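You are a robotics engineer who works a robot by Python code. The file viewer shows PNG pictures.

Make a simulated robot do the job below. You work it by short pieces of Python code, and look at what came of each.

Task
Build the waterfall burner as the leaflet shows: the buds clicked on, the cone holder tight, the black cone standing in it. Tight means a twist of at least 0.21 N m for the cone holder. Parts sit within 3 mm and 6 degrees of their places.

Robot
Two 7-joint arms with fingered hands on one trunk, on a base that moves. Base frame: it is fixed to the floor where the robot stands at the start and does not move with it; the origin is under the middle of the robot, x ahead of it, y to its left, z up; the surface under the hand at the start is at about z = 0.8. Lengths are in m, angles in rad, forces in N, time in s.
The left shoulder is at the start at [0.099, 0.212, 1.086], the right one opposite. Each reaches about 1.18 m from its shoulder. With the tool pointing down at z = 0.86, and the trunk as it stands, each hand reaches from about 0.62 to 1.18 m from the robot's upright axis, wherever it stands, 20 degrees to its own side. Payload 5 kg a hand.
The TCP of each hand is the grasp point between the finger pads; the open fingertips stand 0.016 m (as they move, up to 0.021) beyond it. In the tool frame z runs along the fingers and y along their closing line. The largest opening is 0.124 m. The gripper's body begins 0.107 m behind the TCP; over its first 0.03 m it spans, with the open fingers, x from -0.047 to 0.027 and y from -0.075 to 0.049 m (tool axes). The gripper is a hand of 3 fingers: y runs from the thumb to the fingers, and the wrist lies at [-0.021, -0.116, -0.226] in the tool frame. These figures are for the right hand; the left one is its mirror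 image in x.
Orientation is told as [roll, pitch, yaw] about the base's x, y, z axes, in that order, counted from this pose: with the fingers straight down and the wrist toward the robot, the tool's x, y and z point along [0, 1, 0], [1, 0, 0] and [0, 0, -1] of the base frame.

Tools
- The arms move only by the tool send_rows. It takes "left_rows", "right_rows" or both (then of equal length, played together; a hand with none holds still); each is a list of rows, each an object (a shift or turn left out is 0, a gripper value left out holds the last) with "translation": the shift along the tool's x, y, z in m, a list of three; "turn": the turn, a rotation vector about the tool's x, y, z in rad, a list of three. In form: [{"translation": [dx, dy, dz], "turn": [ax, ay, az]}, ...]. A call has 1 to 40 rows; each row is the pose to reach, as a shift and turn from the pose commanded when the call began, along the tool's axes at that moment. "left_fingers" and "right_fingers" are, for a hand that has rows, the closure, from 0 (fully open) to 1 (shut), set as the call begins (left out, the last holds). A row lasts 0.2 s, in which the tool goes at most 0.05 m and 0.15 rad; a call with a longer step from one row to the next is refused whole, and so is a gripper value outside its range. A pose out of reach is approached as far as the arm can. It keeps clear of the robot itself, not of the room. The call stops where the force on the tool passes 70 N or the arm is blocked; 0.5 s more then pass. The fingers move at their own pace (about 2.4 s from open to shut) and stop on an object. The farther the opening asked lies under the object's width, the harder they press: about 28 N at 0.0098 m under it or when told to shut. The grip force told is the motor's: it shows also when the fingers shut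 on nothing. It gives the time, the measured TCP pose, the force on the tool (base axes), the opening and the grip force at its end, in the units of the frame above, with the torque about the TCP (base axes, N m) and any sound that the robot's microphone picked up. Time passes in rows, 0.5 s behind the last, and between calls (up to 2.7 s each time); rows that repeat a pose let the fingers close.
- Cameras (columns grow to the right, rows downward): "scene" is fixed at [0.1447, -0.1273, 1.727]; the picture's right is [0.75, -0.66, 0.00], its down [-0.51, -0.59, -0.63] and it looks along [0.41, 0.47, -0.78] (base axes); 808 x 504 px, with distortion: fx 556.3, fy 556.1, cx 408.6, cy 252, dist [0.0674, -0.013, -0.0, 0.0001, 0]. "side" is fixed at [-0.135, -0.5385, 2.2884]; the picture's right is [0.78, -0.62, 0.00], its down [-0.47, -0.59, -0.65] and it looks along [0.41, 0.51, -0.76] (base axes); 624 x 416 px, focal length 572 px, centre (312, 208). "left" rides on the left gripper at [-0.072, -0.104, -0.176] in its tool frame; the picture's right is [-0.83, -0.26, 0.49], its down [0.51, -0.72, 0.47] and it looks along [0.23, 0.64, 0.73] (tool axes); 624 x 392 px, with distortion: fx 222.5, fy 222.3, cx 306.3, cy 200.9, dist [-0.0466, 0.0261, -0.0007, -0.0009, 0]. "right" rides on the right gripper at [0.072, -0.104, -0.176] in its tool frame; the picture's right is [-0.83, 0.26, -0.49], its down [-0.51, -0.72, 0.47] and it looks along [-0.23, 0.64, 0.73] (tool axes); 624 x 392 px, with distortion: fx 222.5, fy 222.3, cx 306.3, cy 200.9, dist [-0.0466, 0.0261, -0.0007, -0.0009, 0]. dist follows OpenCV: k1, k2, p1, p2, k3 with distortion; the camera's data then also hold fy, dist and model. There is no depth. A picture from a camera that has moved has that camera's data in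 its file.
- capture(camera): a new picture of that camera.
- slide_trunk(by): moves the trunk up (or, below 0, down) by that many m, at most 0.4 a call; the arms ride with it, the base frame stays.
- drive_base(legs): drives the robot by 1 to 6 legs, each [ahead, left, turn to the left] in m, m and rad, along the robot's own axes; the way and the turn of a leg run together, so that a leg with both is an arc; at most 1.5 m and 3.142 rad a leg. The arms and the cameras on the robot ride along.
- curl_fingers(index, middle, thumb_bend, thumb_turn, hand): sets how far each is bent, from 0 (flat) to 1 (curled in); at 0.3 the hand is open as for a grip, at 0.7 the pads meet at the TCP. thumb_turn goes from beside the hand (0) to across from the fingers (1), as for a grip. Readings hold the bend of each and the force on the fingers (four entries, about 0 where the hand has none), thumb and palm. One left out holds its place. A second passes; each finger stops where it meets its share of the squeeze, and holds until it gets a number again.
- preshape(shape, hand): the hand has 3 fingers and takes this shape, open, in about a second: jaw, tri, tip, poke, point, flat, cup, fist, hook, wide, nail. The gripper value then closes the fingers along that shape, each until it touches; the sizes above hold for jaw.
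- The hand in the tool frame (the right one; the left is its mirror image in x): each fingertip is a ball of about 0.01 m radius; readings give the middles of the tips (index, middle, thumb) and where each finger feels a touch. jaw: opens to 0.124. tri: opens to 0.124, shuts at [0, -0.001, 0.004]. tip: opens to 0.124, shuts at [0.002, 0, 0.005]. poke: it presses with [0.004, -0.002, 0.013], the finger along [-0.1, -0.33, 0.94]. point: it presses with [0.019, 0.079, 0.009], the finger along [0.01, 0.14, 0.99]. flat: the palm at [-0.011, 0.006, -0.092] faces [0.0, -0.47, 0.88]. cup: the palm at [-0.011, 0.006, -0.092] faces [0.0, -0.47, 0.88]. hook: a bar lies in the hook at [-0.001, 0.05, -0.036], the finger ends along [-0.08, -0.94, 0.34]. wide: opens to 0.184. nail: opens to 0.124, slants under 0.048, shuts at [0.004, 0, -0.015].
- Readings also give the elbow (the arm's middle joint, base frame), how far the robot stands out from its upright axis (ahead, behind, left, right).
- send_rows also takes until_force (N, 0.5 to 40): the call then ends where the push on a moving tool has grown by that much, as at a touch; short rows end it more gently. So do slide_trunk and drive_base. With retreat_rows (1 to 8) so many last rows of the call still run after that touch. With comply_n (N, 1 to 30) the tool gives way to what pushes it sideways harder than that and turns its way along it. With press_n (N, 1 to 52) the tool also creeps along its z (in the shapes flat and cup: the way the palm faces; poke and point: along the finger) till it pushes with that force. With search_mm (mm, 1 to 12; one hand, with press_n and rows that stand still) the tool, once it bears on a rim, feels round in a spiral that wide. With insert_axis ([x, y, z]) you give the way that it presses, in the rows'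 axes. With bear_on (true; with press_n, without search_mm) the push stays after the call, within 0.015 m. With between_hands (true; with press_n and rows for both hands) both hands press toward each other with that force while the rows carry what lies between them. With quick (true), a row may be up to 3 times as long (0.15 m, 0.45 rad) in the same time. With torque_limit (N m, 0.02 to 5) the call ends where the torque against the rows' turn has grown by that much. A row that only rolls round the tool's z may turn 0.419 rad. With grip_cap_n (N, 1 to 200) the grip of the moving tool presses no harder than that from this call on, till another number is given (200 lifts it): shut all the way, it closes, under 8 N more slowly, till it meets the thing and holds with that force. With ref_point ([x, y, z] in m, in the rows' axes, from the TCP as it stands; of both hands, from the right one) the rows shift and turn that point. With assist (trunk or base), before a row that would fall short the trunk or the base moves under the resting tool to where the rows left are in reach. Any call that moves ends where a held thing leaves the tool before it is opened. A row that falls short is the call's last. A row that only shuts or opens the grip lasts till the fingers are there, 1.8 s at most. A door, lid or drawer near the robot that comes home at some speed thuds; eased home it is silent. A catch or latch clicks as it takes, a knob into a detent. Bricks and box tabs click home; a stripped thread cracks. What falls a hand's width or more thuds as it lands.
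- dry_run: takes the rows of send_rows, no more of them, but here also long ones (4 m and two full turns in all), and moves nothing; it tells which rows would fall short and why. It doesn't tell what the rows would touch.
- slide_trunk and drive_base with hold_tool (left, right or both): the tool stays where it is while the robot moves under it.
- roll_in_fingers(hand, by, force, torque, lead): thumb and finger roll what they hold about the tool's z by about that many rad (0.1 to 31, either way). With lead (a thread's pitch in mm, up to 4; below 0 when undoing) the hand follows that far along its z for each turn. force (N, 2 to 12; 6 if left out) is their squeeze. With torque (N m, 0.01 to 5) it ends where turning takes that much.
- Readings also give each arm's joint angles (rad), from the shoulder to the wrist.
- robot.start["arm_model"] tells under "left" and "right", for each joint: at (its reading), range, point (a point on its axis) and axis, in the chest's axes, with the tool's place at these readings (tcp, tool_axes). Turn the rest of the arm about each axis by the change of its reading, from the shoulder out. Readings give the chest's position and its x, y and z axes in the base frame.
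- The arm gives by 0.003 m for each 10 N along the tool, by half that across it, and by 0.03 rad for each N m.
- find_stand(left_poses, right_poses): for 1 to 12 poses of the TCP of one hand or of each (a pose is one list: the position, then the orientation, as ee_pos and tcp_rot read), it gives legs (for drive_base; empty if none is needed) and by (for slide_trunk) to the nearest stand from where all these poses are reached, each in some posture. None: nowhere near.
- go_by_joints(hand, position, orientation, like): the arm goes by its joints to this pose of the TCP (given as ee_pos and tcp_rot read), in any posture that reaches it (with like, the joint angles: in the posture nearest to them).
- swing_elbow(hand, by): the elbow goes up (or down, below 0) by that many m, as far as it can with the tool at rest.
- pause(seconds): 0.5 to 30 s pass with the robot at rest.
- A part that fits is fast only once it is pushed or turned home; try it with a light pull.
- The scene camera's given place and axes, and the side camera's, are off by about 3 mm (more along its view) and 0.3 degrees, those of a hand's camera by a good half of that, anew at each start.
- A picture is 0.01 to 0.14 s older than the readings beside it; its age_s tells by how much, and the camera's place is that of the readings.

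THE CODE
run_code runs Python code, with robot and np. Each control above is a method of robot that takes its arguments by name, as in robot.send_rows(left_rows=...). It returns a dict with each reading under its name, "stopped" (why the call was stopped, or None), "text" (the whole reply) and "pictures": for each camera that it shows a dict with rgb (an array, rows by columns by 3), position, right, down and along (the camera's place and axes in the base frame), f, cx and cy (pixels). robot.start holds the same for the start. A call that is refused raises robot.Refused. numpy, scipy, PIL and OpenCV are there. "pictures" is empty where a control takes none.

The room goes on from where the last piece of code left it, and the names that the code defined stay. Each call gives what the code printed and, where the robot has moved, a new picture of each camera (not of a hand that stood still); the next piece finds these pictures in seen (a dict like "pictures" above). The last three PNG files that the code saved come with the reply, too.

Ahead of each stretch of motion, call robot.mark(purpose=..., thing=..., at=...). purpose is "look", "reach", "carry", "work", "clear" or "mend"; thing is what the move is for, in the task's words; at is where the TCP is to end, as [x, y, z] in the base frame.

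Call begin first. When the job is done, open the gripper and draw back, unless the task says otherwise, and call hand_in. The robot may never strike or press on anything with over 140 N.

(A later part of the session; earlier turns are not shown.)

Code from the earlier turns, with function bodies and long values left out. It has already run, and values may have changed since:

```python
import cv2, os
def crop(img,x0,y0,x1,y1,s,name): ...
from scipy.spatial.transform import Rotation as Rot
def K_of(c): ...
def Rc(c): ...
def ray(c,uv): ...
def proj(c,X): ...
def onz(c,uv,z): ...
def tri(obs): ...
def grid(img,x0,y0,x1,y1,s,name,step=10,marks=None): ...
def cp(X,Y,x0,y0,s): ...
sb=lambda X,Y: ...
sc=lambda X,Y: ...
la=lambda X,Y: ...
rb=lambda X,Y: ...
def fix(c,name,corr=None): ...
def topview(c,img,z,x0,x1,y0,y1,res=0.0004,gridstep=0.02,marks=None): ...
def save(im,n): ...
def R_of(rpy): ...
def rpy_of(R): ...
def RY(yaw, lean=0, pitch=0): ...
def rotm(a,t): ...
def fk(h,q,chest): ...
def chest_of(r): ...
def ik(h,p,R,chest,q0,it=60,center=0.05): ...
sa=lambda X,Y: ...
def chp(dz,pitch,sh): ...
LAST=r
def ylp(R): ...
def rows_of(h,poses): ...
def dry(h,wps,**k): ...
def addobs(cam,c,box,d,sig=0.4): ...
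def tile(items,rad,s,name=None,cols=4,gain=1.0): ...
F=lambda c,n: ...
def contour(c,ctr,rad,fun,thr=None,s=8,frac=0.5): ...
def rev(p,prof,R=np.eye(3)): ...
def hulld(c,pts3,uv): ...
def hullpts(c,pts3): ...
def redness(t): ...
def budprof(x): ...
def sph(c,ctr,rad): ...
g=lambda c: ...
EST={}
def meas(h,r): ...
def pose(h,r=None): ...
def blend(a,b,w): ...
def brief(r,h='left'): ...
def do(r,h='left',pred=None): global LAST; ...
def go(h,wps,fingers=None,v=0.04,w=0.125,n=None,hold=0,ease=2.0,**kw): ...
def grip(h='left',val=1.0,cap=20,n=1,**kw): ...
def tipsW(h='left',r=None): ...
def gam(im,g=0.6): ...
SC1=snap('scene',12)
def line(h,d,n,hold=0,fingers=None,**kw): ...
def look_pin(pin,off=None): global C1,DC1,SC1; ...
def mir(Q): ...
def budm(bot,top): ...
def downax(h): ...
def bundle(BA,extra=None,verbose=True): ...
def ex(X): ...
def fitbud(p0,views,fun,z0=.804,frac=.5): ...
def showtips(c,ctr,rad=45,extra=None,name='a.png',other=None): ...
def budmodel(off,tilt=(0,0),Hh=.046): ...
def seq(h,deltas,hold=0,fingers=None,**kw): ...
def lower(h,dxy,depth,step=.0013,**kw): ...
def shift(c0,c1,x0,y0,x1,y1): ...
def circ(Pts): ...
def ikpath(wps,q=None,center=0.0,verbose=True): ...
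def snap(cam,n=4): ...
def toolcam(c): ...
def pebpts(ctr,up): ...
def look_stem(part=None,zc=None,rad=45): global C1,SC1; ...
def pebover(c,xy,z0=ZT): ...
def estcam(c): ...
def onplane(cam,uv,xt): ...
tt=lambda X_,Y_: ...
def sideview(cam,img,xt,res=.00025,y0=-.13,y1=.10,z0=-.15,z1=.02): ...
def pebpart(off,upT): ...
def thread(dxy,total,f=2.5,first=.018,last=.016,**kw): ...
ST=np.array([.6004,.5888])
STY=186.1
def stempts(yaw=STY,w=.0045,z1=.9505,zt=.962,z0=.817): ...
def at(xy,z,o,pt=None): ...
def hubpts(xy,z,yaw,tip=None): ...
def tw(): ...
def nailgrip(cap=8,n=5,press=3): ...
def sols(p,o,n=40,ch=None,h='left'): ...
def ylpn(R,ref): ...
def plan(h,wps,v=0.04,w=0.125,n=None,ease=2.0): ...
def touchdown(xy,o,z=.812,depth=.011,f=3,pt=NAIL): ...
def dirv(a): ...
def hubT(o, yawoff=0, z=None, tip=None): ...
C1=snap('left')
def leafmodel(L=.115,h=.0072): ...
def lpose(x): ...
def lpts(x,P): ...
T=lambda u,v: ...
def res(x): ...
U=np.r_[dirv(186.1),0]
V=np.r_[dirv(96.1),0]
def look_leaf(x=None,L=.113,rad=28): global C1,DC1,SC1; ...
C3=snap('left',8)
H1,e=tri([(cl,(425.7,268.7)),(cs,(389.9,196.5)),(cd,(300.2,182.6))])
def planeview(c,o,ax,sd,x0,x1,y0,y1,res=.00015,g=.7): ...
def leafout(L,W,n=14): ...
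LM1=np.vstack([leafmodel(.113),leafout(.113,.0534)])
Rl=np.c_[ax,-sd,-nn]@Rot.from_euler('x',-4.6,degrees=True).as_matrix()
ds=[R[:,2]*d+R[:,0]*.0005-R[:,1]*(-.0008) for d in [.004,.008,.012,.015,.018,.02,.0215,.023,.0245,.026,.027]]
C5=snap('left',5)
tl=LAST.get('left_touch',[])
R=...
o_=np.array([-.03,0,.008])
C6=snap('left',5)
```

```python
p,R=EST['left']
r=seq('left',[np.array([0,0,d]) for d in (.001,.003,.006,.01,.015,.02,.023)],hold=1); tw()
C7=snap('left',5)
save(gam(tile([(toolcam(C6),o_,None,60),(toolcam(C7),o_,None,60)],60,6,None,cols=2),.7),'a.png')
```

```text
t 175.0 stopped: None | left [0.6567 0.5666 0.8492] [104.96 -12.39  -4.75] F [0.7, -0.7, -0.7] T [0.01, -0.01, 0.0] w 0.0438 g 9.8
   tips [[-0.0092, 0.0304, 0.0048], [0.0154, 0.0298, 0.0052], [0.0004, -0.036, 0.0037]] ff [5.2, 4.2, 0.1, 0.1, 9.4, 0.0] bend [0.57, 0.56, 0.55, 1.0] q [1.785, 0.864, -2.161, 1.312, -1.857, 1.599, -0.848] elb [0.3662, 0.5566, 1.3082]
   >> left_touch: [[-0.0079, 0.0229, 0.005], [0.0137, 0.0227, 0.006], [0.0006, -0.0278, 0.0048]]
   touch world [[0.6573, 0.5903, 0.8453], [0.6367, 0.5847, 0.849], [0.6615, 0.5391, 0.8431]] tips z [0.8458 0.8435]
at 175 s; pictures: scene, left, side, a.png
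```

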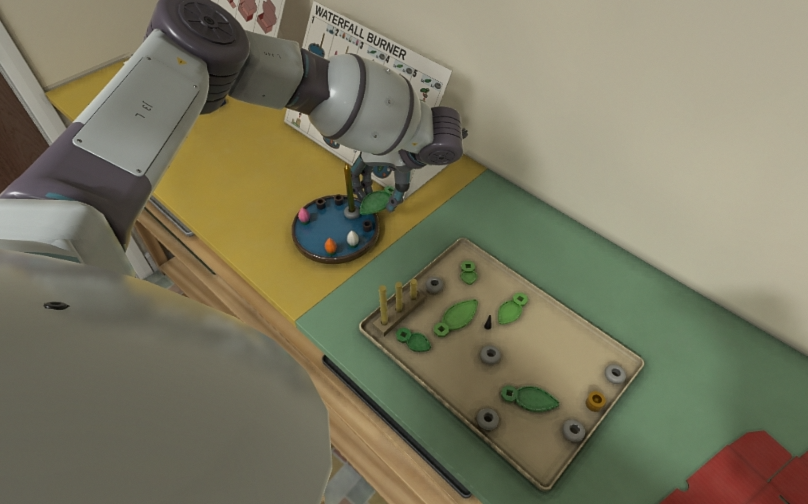

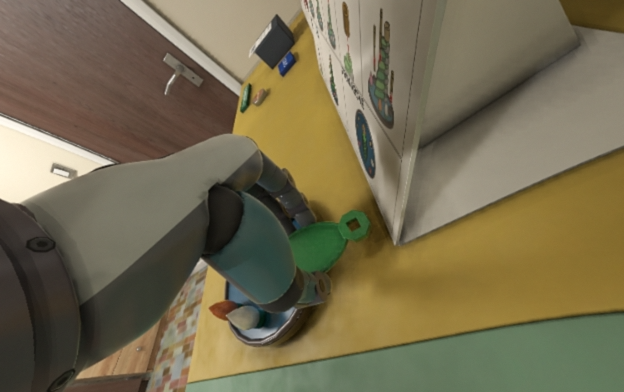

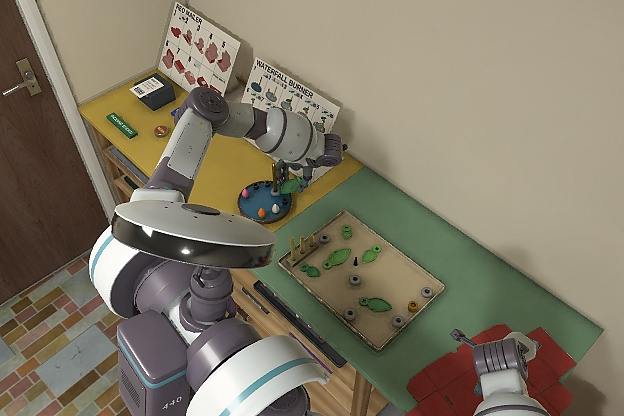

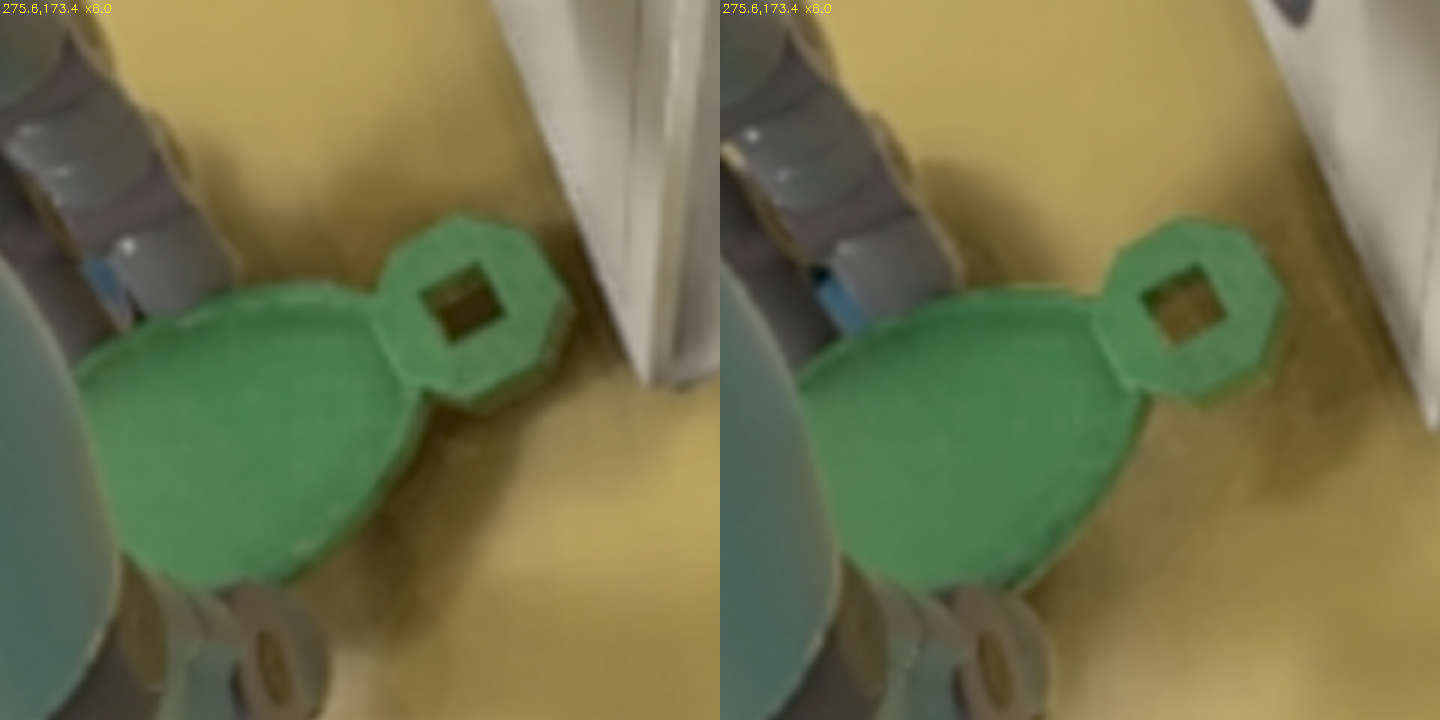

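```python
def holefit(ct,uvs,z):
    P=onz(ct,np.array(uvs,float),z); c=P.mean(0); d=P-c
    a=np.degrees(np.angle(np.mean((d[:,0]+1j*d[:,1])**4*-1))/4); print('hole',c.round(4),'yaw',round(a,1),'side',(np.linalg.norm(d,axis=1)*np.sqrt(2)).round(4)); return c,a
ct=toolcam(C7)
uv=np.array([(1140,295),(1200,262),(1228,312),(1170,348)])-[720,0]; uv=uv/6+[275.6,173.4]
hc,ha=holefit(ct,uv,.003)
print(np.degrees(np.arctan2(-.0025-hc[1],0.002-hc[0])))
```

```text
hole [-0.049 -0.003  0.003] yaw -2.1 side [0.0104 0.0099 0.0098 0.01  ]
0.6074612190730693
at 175 s; pictures: none, as the robot has not moved
```

```python
off=np.array([-.049,-.003,.0103]); o1=[96.1,-.7,0]
tgt=at(ST,.9675,o1,off); p,R=EST['left']; print(tgt)
robot.mark(purpose='carry',thing='largest leaf',at=(tgt-[0,0,.136]).round(4).tolist())
wp=[(p+[.002,-.002,.06],[104,-10,-4]),(np.array([.648,.566,.975]),[102,-5,-2]),(np.array([.60,.577,.994]),[98,-2,-1]),(tgt+[.006,0,.007],o1),(tgt,o1)]
ps=plan('left',wp,v=.022,w=.09,ease=2.5)
# clearance of leaf and fingertips from the stem
LT=LM1+[off[0],off[1],.003]; tips=np.array(LAST['left_fingertips'])
for pp,RR in ps:
    W=LT@RR.T+pp; dz=np.maximum(0,W[:,2]-.007-.962); dl=np.hypot(np.linalg.norm(W[:,:2]-ST,axis=1),dz).min()
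    W=tips@RR.T+pp; dz=np.maximum(0,W[:,2]-.962); dt=np.hypot(np.linalg.norm(W[:,:2]-ST,axis=1),dz).min()
    print(pp.round(3),round(dl,3),round(dt,3),round((LT@RR.T+pp)[:,2].min(),3))
```

```text
[0.5515 0.5866 0.9784]
[0.657 0.566 0.854] 0.024 0.034 0.83
[0.658 0.565 0.866] 0.025 0.035 0.842
[0.658 0.564 0.886] 0.026 0.035 0.863
[0.658 0.564 0.907] 0.026 0.036 0.885
[0.658 0.564 0.927] 0.025 0.035 0.906
[0.655 0.565 0.947] 0.023 0.033 0.928
[0.651 0.565 0.967] 0.02 0.029 0.95
[0.64  0.568 0.982] 0.015 0.026 0.967
[0.622 0.572 0.99 ] 0.018 0.027 0.977
[0.602 0.576 0.994] 0.023 0.034 0.981
[0.583 0.582 0.993] 0.021 0.037 0.981
[0.564 0.586 0.988] 0.009 0.047 0.977
[0.554 0.587 0.982] 0.01 0.052 0.971
[0.551 0.587 0.978] 0.008 0.053 0.967
at 175 s; pictures: none, as the robot has not moved
```

```python
r=go('left',wp,v=.022,w=.09,ease=2.5,hold=1)
def look_hub(xl,rad=22):
    global C1,SC1
    C1=snap('left',6); SC1=snap('scene',8)
    p,R=EST['left']; ct=toolcam(C1); cs=F(SC1,'scene'); o=np.array(xl[:3]); ctr=p+R@o
    M=lpts(xl,leafmodel(.02)); st=stempts(); 
    st=np.vstack([st,rev(np.r_[ST,.962],[(.003,0)])[::4]]); stT=(st-p)@R
    im=tile([(ct,o+[0,0,.006],None,rad),(ct,o+[0,0,.006],np.vstack([M,stT]),rad),(cs,ctr,None,16),(cs,ctr,np.vstack([M@R.T+p,st]),16)],rad,280/rad,None,cols=2); save(gam(im,.65),'a.png')
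    hb=lpts(xl,[0,0,.0073])@R.T+p; d=hb-np.r_[ST,0]; print('hole bottom u,v,z',round(d@U,4),round(d@V,4),round(d[2],4))
xl=[-.049,-.003,.003,0,0,0]
look_hub(xl)
```

```text
t 178.5 stopped: None | left [0.5511 0.5866 0.9771] [96.08 -0.8   0.11] F [0.2, -0.2, -0.6] T [0.03, 0.01, -0.01] w 0.0438 g 10.0
   tips [[-0.0092, 0.0304, 0.0048], [0.0154, 0.0298, 0.0052], [-0.0003, -0.0363, 0.003]] ff [5.3, 4.4, 0.0, 0.0, 9.5, 0.0] bend [0.57, 0.56, 0.55, 1.0] q [2.051, 1.314, -2.162, 1.904, -2.112, 1.653, -0.812] elb [0.1803, 0.6648, 1.3651]
   >> left_touch: [[-0.0071, 0.0217, 0.0044], [0.0133, 0.023, 0.0057], [0.0005, -0.0276, 0.0049]]
hole bottom u,v,z 0.0002 0.0 0.9668
at 178 s; pictures: scene, left, side, a.png
```

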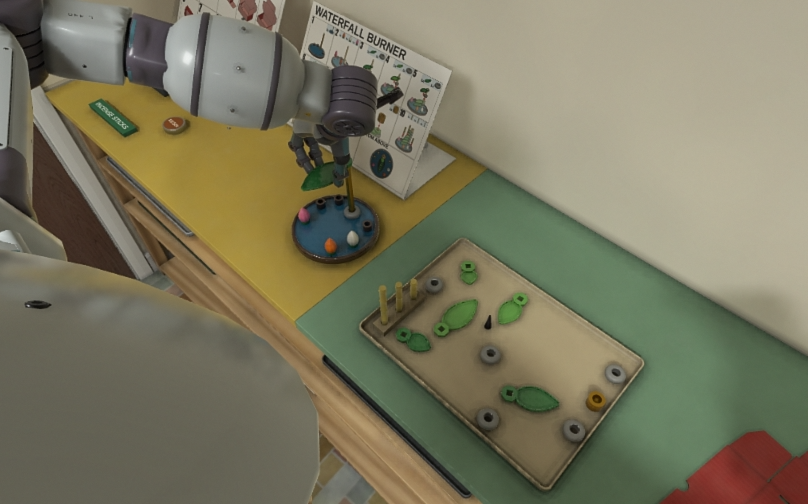

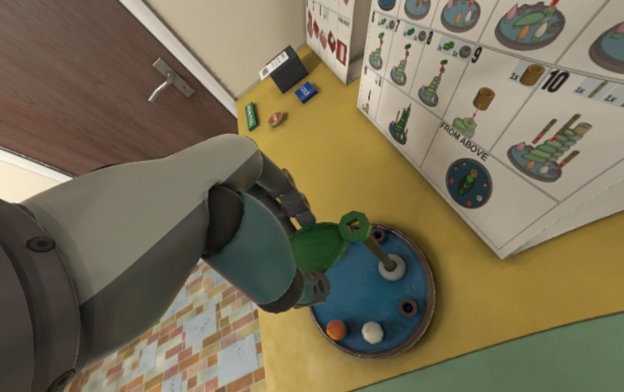

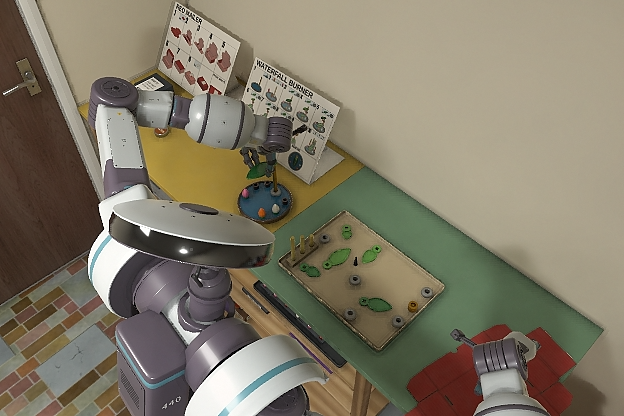

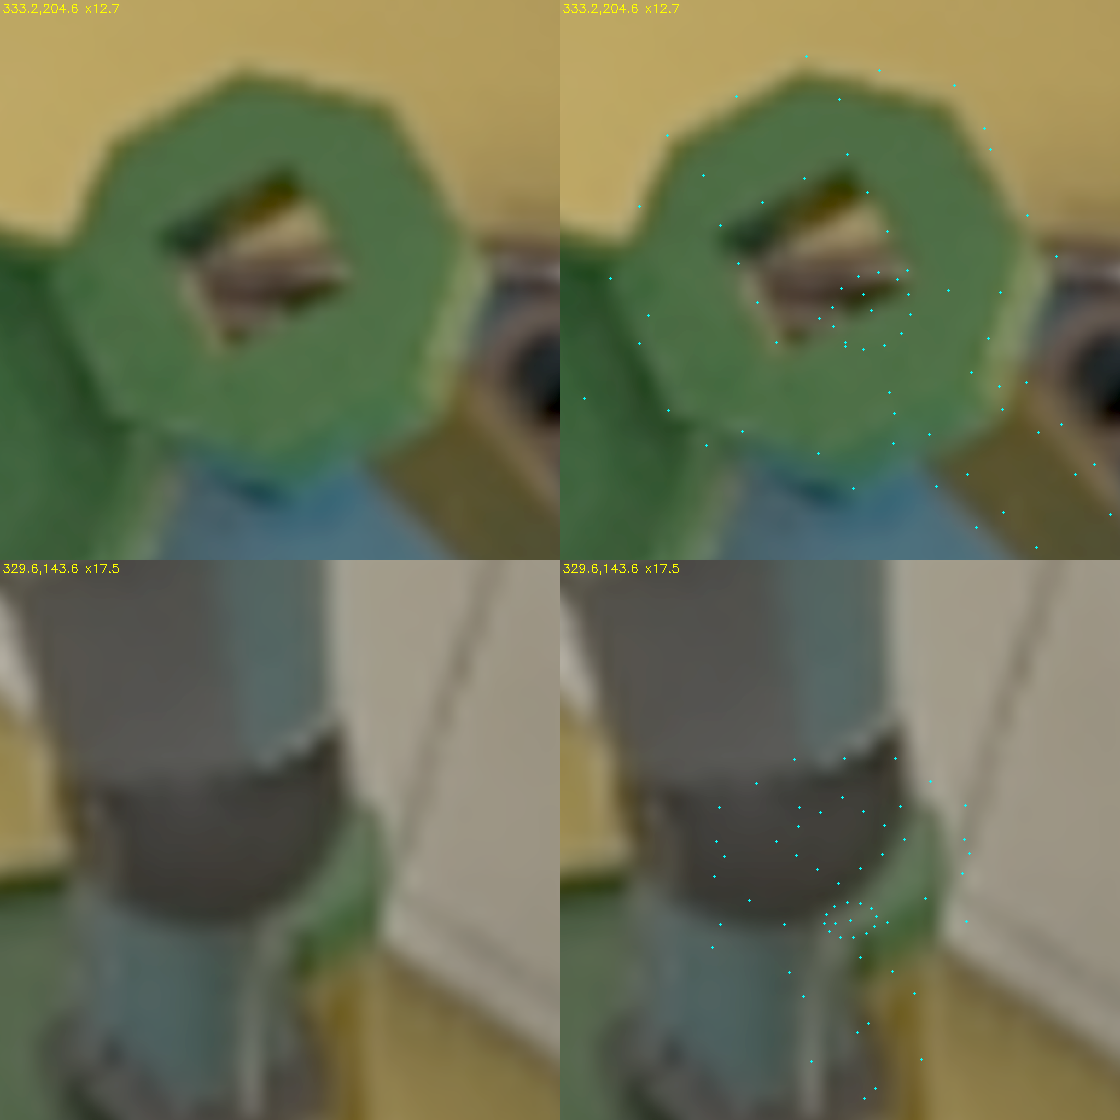

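```python
r=lower('left',(0,0),.012,step=.002,until_force=2)
xl=[-.049,-.003,.003,0,0,0]
look_hub(xl,rad=18)
```

```text
t 180.1 stopped: None | left [0.5514 0.5867 0.9657] [96.09 -0.69  0.  ] F [-0.2, -0.8, -0.3] T [0.01, -0.01, -0.07] w 0.0438 g 9.9
   tips [[-0.0092, 0.0304, 0.0048], [0.0154, 0.0298, 0.0052], [-0.0002, -0.0363, 0.0034]] ff [5.2, 3.9, 0.0, 0.1, 10.0, 0.0] bend [0.57, 0.56, 0.55, 1.0] q [2.03, 1.306, -2.164, 1.894, -2.119, 1.632, -0.801] elb [0.1873, 0.6651, 1.3591]
   >> left_touch: [[-0.0073, 0.0229, 0.0045], [0.0139, 0.0222, 0.006], [-0.0001, -0.0279, 0.0045]]
down 0.012
hole bottom u,v,z 0.0001 0.0001 0.9548
at 180 s; pictures: scene, left, side, a.png
```

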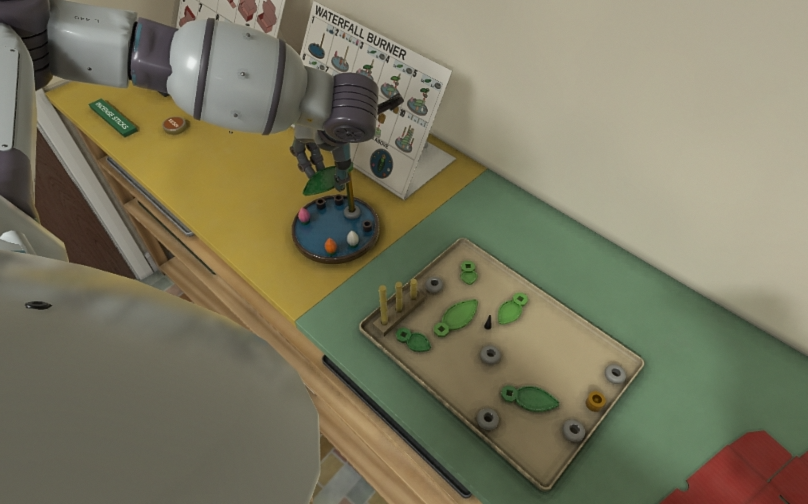

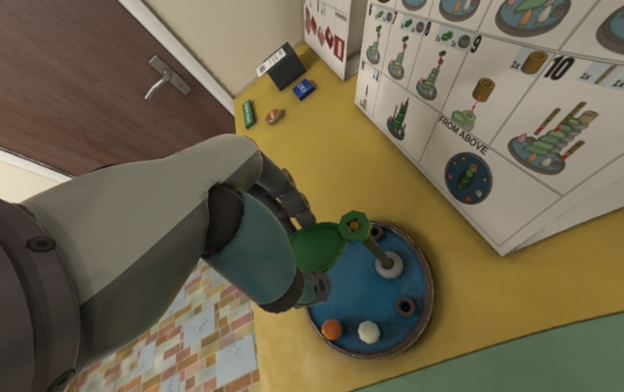

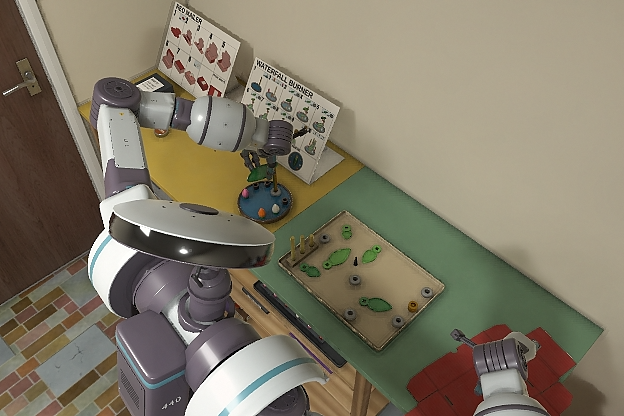

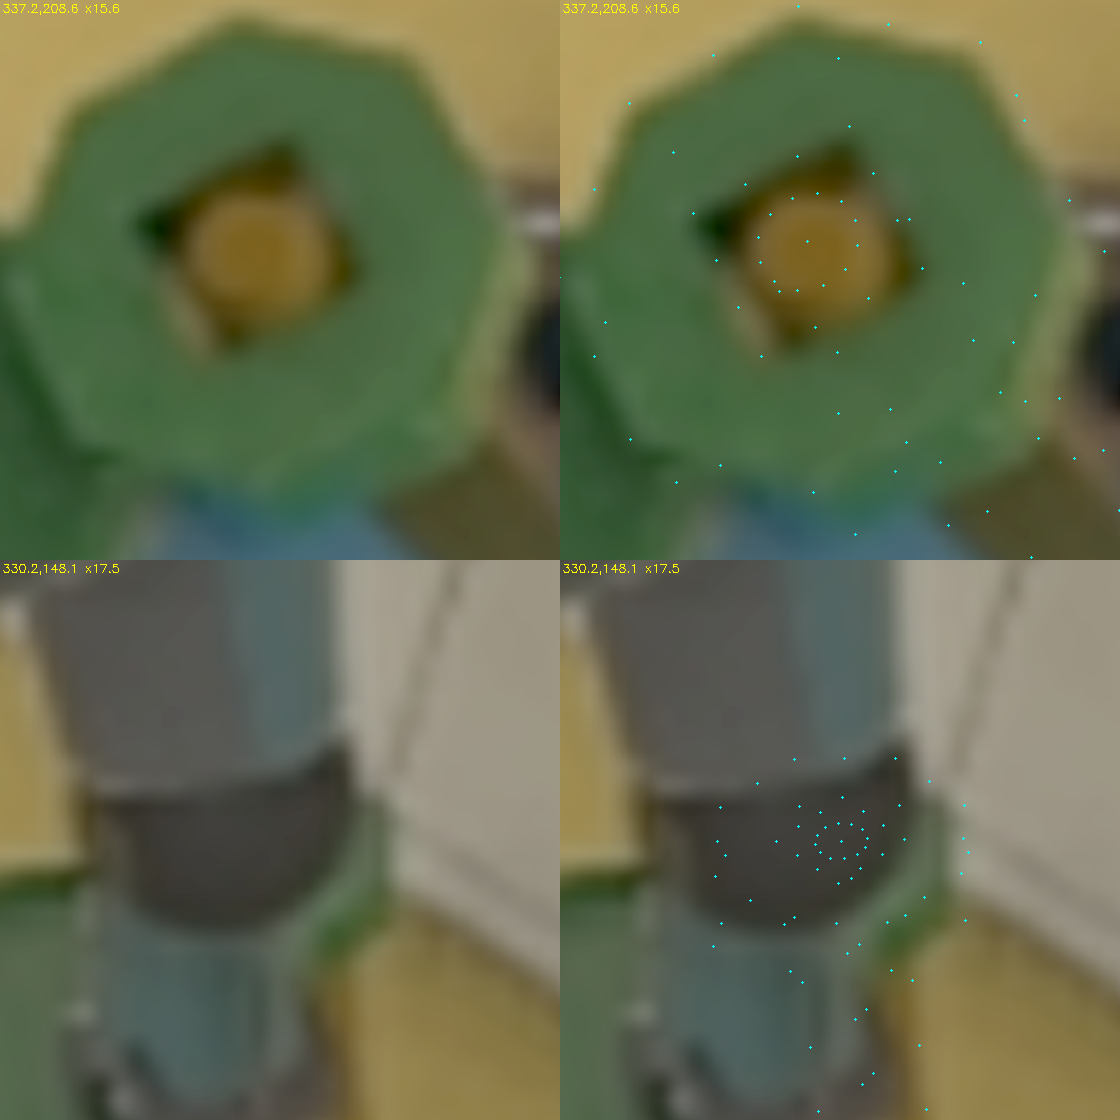

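```python
r=thread((0,0),.129,f=2.5,first=.012,last=.016); tw()
look_hub(xl,rad=30)
```

```text
t 181.7 stopped: stopped in row 5 (left hand): the force on the tool changed by as much as was asked; the commanded pose now lies on the row's line, as far along as the tool got | left [0.5498 0.5851 0.9582] [96.09 -0.57  0.  ] F [1.2, -1.5, 1.5] T [-0.01, -0.03, -0.08] w 0.0433 g 10.1
   tips [[-0.0092, 0.0304, 0.0048], [0.0161, 0.03, 0.006], [-0.0002, -0.0363, 0.0034]] ff [5.8, 3.6, 0.0, 0.0, 10.1, 0.0] bend [0.57, 0.57, 0.55, 1.0] q [2.014, 1.312, -2.143, 1.901, -2.131, 1.632, -0.796] elb [0.1873, 0.6667, 1.3522]
   >> left_touch: [[-0.008, 0.0231, 0.0064], [0.0142, 0.023, 0.006], [-0.0002, -0.0277, 0.005]]
   >> stopped in row 5 (left hand): the force on the tool changed by as much as was asked; the commanded pose now lies on the row's line, as far along as the tool got
down 0.0075 of 0.129
   touch world [[0.5552, 0.6089, 0.9517], [0.5332, 0.6065, 0.9523], [0.5529, 0.5576, 0.9532]] tips z [0.9533 0.9548]
hole bottom u,v,z 0.0018 -0.0013 0.9474
at 182 s; pictures: scene, left, side, a.png
```

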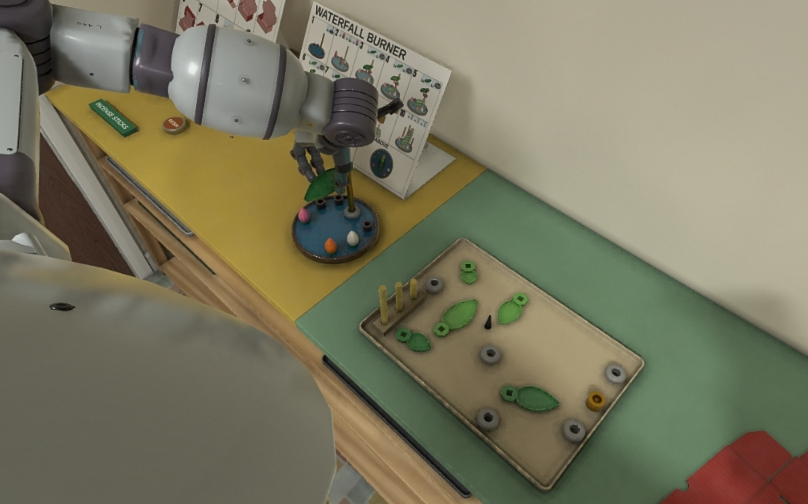

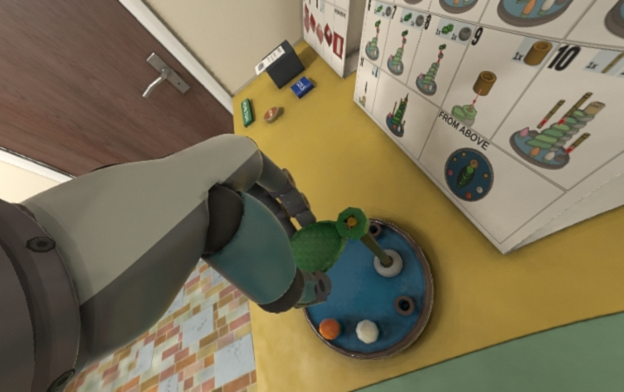

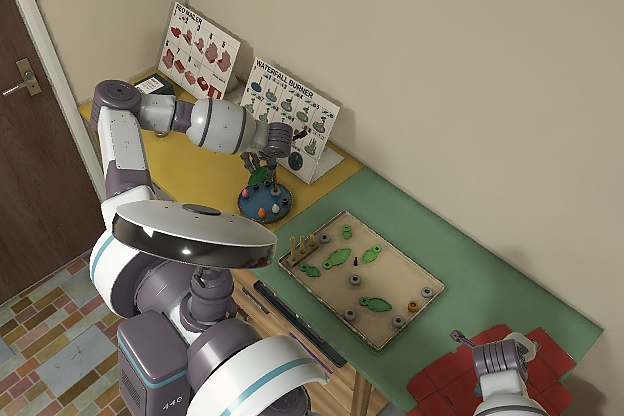

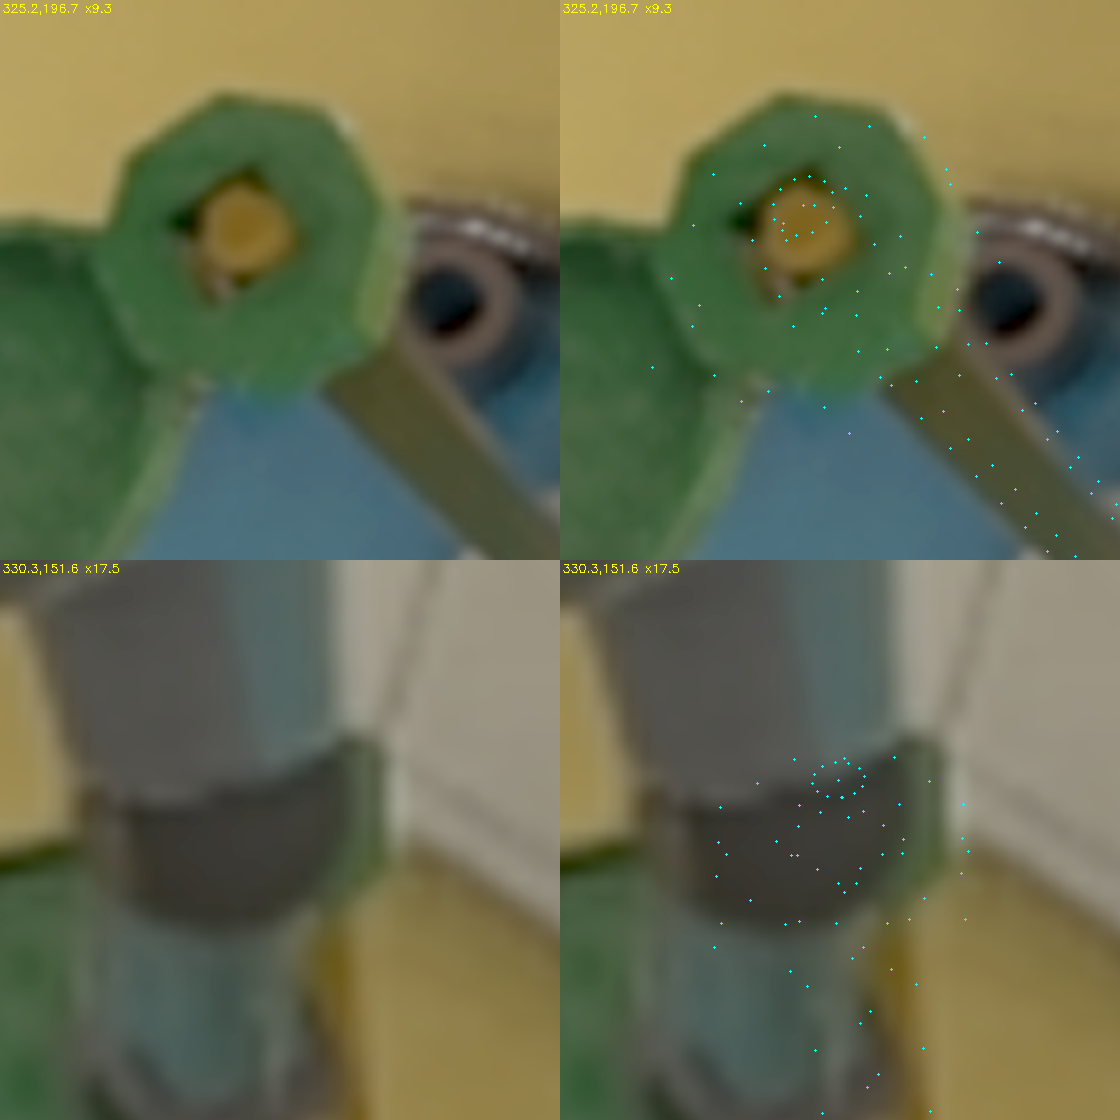

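```python
EST['left']=(np.array([.5513,.5866,.958]),RY(96.09,-.65,0))
r=seq('left',[[.0002,-.0004,.0015],[.0004,-.001,.003]],hold=2); tw()
look_hub(xl,rad=22)
```

```text
t 182.5 stopped: None | left [0.5515 0.5868 0.96  ] [96.2  -0.63 -0.06] F [0.2, -0.2, -0.3] T [-0.01, -0.02, -0.03] w 0.0433 g 9.5
   tips [[-0.0092, 0.0304, 0.0048], [0.0167, 0.0302, 0.0054], [-0.0002, -0.0363, 0.0034]] ff [5.6, 4.1, 0.1, 0.1, 9.6, 0.1] bend [0.57, 0.57, 0.55, 1.0] q [2.018, 1.314, -2.142, 1.901, -2.128, 1.637, -0.799] elb [0.1873, 0.6667, 1.3522]
   >> left_mean force: [0.3, -0.71, -0.27]
   >> left_touch: [[-0.0081, 0.0227, 0.0064], [0.0143, 0.0233, 0.0059], [-0.0006, -0.0274, 0.0063]]
   touch world [[0.5572, 0.6096, 0.954], [0.5348, 0.6078, 0.9548], [0.5551, 0.559, 0.9542]] tips z [0.9556 0.9571]
hole bottom u,v,z -0.0001 -0.0004 0.9497
at 183 s; pictures: scene, side, a.png
```

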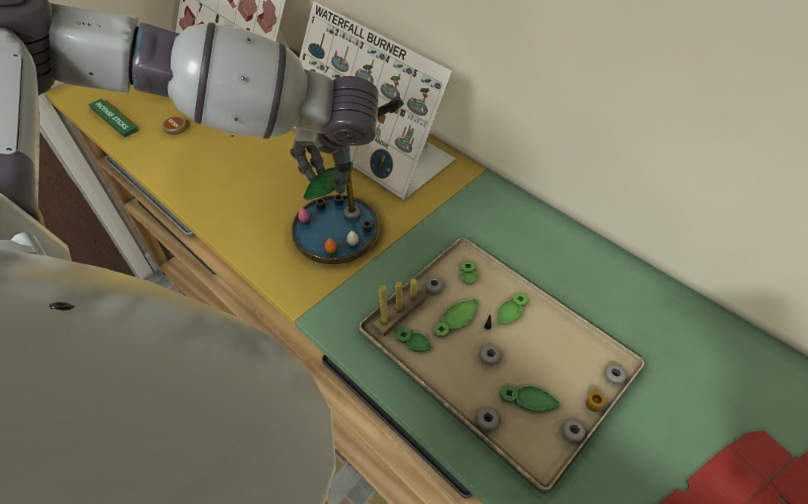

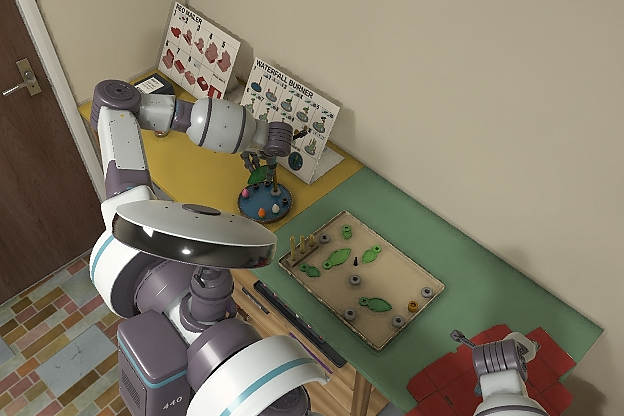

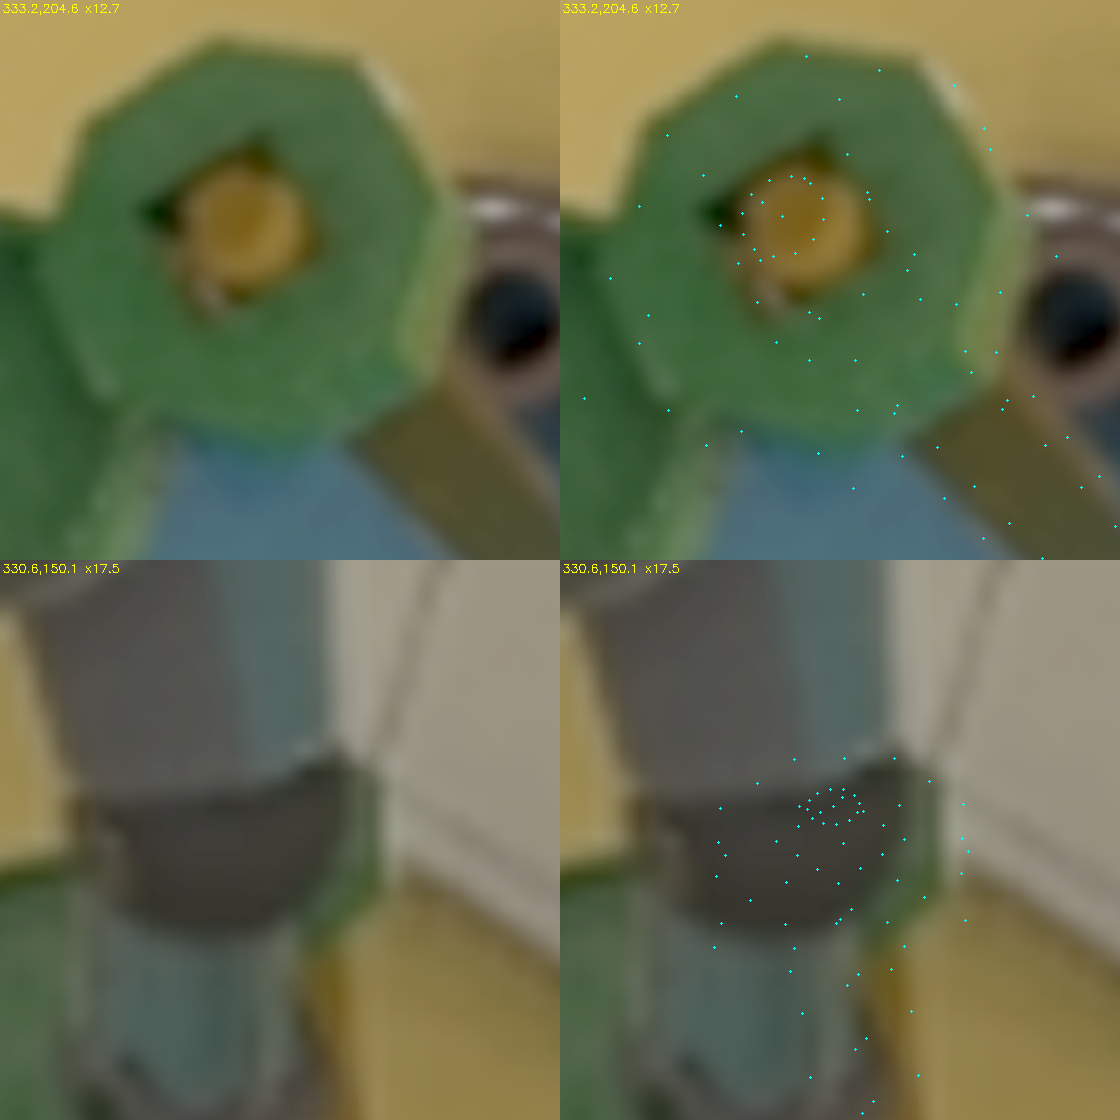

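```python
C8=snap('left',16); S8=snap('scene',12)
ct=toolcam(C8); ct7=toolcam(C7)
def planeT(ct,x,res=.00006,e=.02,x1=None):
    o,Rl_=lpose(x); return planeview(ct,o,Rl_[:,0],Rl_[:,1],-e,x1 or e,-e-(.012 if x1 else 0),e+(.012 if x1 else 0),res)
a=planeT(ct7,[-.049,-.003,.0045,0,0,0],.0001,.02,.055); b=planeT(ct,[-.0485,-.003,.0005,5,0,0],.0001,.02,.055)
save(np.hstack([a,b]),'a.png')
# stem cross profiles
def stemprof(c,z0,z1):
    v=np.r_[ST,0]-c['position']; v[2]=0; v/=np.linalg.norm(v); n=np.array([v[1],-v[0],0])
    ts=np.arange(-.011,.011,.0001); zs=np.linspace(z0,z1,60)
    Q=np.r_[ST,0]+ts[None,:,None]*n+zs[:,None,None]*np.array([0,0,1.])
    uv=proj(c,Q.reshape(-1,3)).astype(np.float32).reshape(60,-1,2)
    im=cv2.remap(c['rgb'].astype(np.float32),uv[...,0],uv[...,1],cv2.INTER_CUBIC)
    cs_=np.array([[1,1],[1,-1],[-1,-1],[-1,1]])*.0045@Rot.from_euler('z',STY,degrees=True).as_matrix()[:2,:2].T
    print('corners t',np.sort(cs_@n[:2]).round(4),'view dir',np.degrees(np.arctan2(v[1],v[0])).round(1))
    return ts,im
import matplotlib; matplotlib.use('Agg'); import matplotlib.pyplot as plt
fig,axs=plt.subplots(2,2,figsize=(13,8))
for k,(c,z0,z1) in enumerate([(F(C3,'left'),.87,.93),(F(C8,'left'),.87,.915)]):
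    ts,im=stemprof(c,z0,z1); axs[0,k].imshow(gam(np.clip(im,0,255),.6),extent=[-11,11,0,10]); m=im.mean(0)
    for j,cc in enumerate('rgb'): axs[1,k].plot(ts*1000,m[:,j],cc)
    axs[1,k].set_xticks(np.arange(-10,11,1)); axs[1,k].grid()
plt.tight_layout(); plt.savefig('b.png')
```

```text
Traceback (most recent call last):
  File "code102", line 17, in <module>
    import matplotlib; matplotlib.use('Agg'); import matplotlib.pyplot as plt
    ^^^^^^^^^^^^^^^^^
ModuleNotFoundError: No module named 'matplotlib'
at 183 s; pictures: a.png
```

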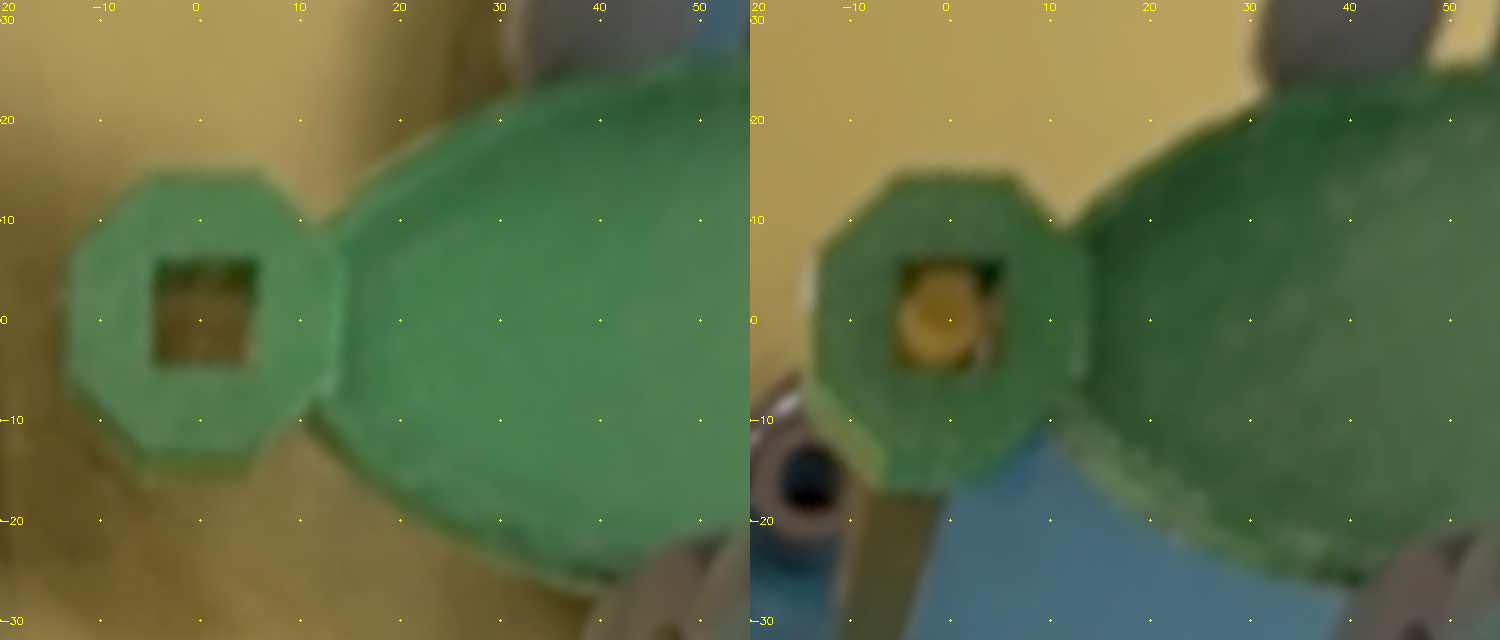

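```python
p,R=EST['left']; off=np.array([-.0492,-.0023,.0078]); hb=p+R@off
o1=[97,-5,0]; d=np.array([.0007,-.0008,0])
ps=[]
for k in (.35,.7,1):
    oo=np.array([96.1,-.65,0])*(1-k)+np.array(o1)*k; ps.append((hb+d*k+[0,0,.0005*k]-RY(*oo)@off,RY(*oo)))
for k in range(1,9): ps.append((ps[2][0]-[0,0,.0011*k],RY(*o1)))
r=do(robot.send_rows(left_rows=rows_of('left',ps),until_force=1.5),'left',ps[-1]); print(ps[2][0],ps[-1][0])
xl=[-.0485,-.0023,.0005,5,0,-1]
look_hub(xl,rad=22)
```

```text
t 185.1 stopped: None | left [0.5517 0.5832 0.9561] [96.82 -4.93  0.12] F [-0.2, 0.4, -0.6] T [0.03, -0.05, -0.02] w 0.044 g 9.7
   tips [[-0.0092, 0.0304, 0.0048], [0.0167, 0.0302, 0.0054], [-0.001, -0.0362, 0.0032]] ff [5.8, 4.0, 0.0, 0.0, 9.3, 0.1] bend [0.57, 0.57, 0.55, 1.0] q [2.002, 1.272, -2.133, 1.848, -2.065, 1.669, -0.84] elb [0.2024, 0.6605, 1.3558]
   >> left_touch: [[-0.008, 0.0239, 0.0066], [0.0144, 0.0226, 0.0062], [-0.0004, -0.0281, 0.0063]]
[0.5531 0.5848 0.9647] [0.5531 0.5848 0.9559]
hole bottom u,v,z -0.0001 -0.0013 0.944
at 185 s; pictures: scene, left, side, a.png
```

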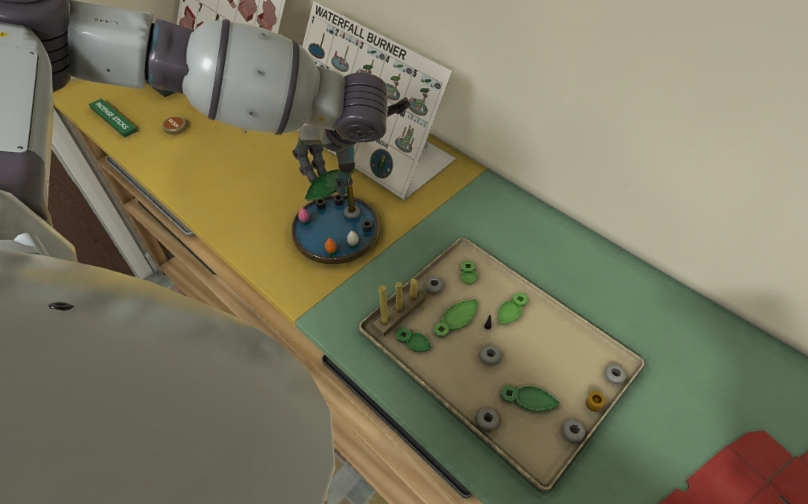

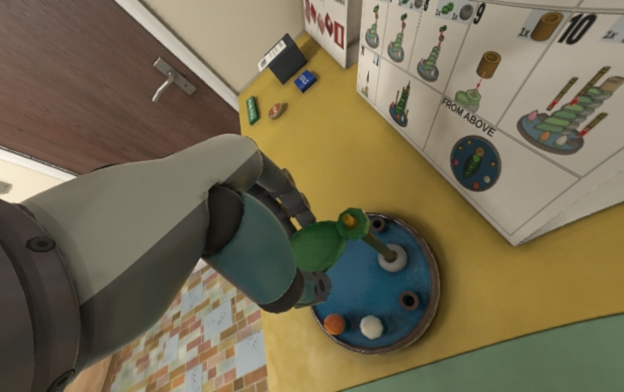

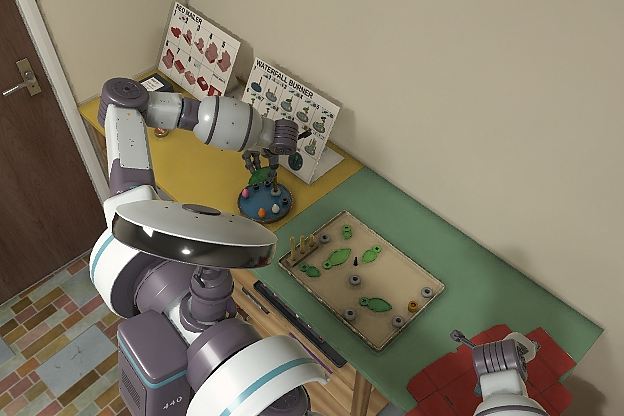

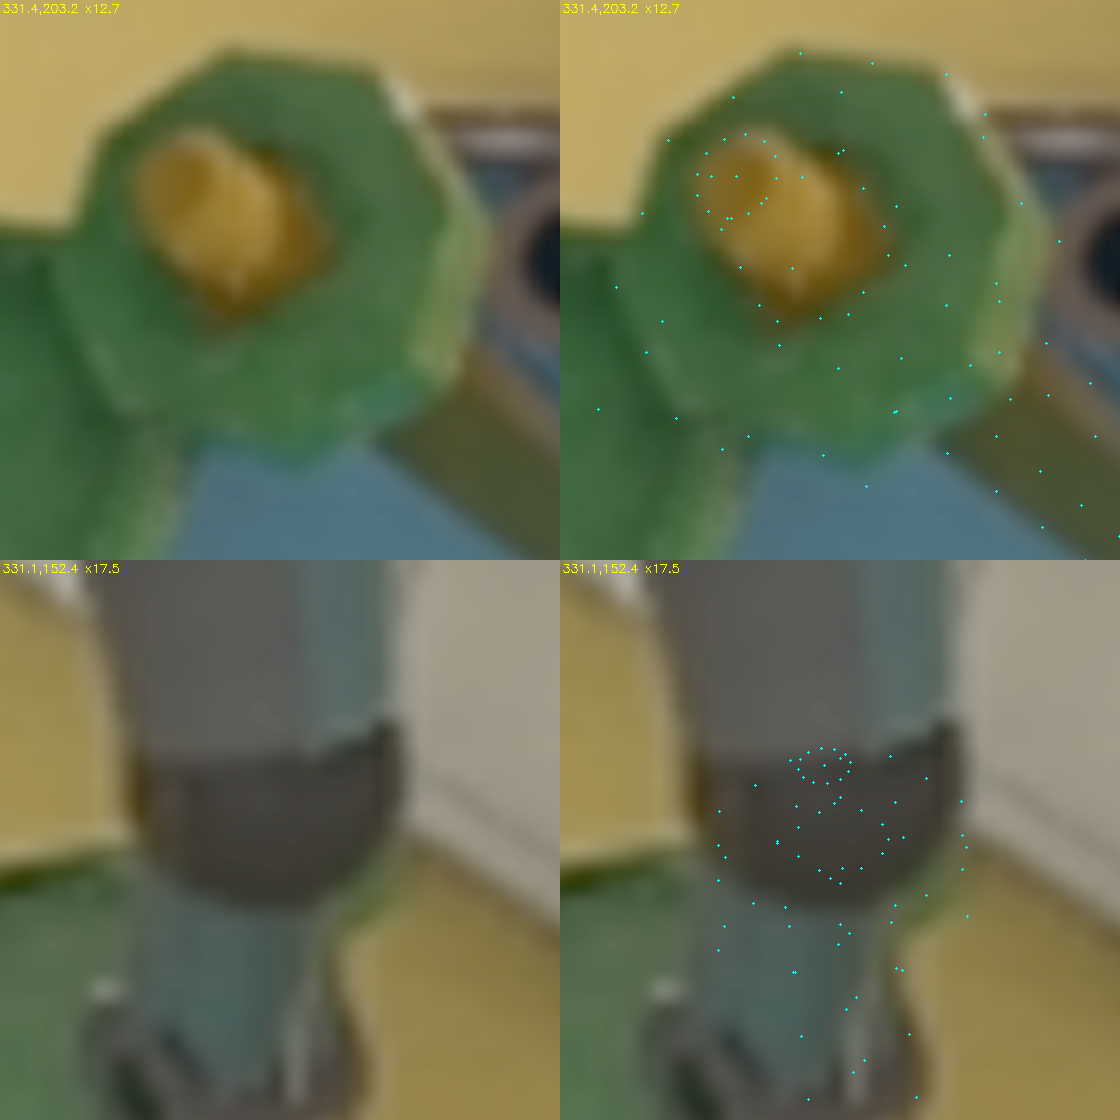

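```python
r=thread((0,0),.117,f=2.0,first=.012,last=.014); tw()
look_hub(xl,rad=40)
```

```text
t 186.4 stopped: stopped in row 4 (left hand): the force on the tool changed by as much as was asked; the commanded pose now lies on the row's line, as far along as the tool got | left [0.5533 0.5835 0.9504] [96.82 -4.93  0.12] F [0.4, -0.1, -1.1] T [0.0, -0.02, 0.01] w 0.0433 g 10.1
   tips [[-0.0092, 0.0304, 0.0048], [0.0171, 0.0297, 0.0058], [0.0003, -0.036, 0.0035]] ff [5.7, 4.3, 0.1, 0.0, 9.1, 0.1] bend [0.57, 0.56, 0.55, 1.0] q [1.993, 1.271, -2.133, 1.845, -2.068, 1.662, -0.838] elb [0.206, 0.6578, 1.3543]
   >> left_touch: [[-0.0083, 0.0228, 0.0062], [0.0137, 0.0234, 0.0063], [0.0002, -0.0273, 0.005]]
   >> stopped in row 4 (left hand): the force on the tool changed by as much as was asked; the commanded pose now lies on the row's line, as far along as the tool got
down 0.0056 of 0.117
   touch world [[0.5583, 0.607, 0.9435], [0.5364, 0.605, 0.9453], [0.5559, 0.5563, 0.9455]] tips z [0.9448 0.947 ]
hole bottom u,v,z -0.0009 -0.002 0.9384
at 186 s; pictures: scene, left, side, a.png
```

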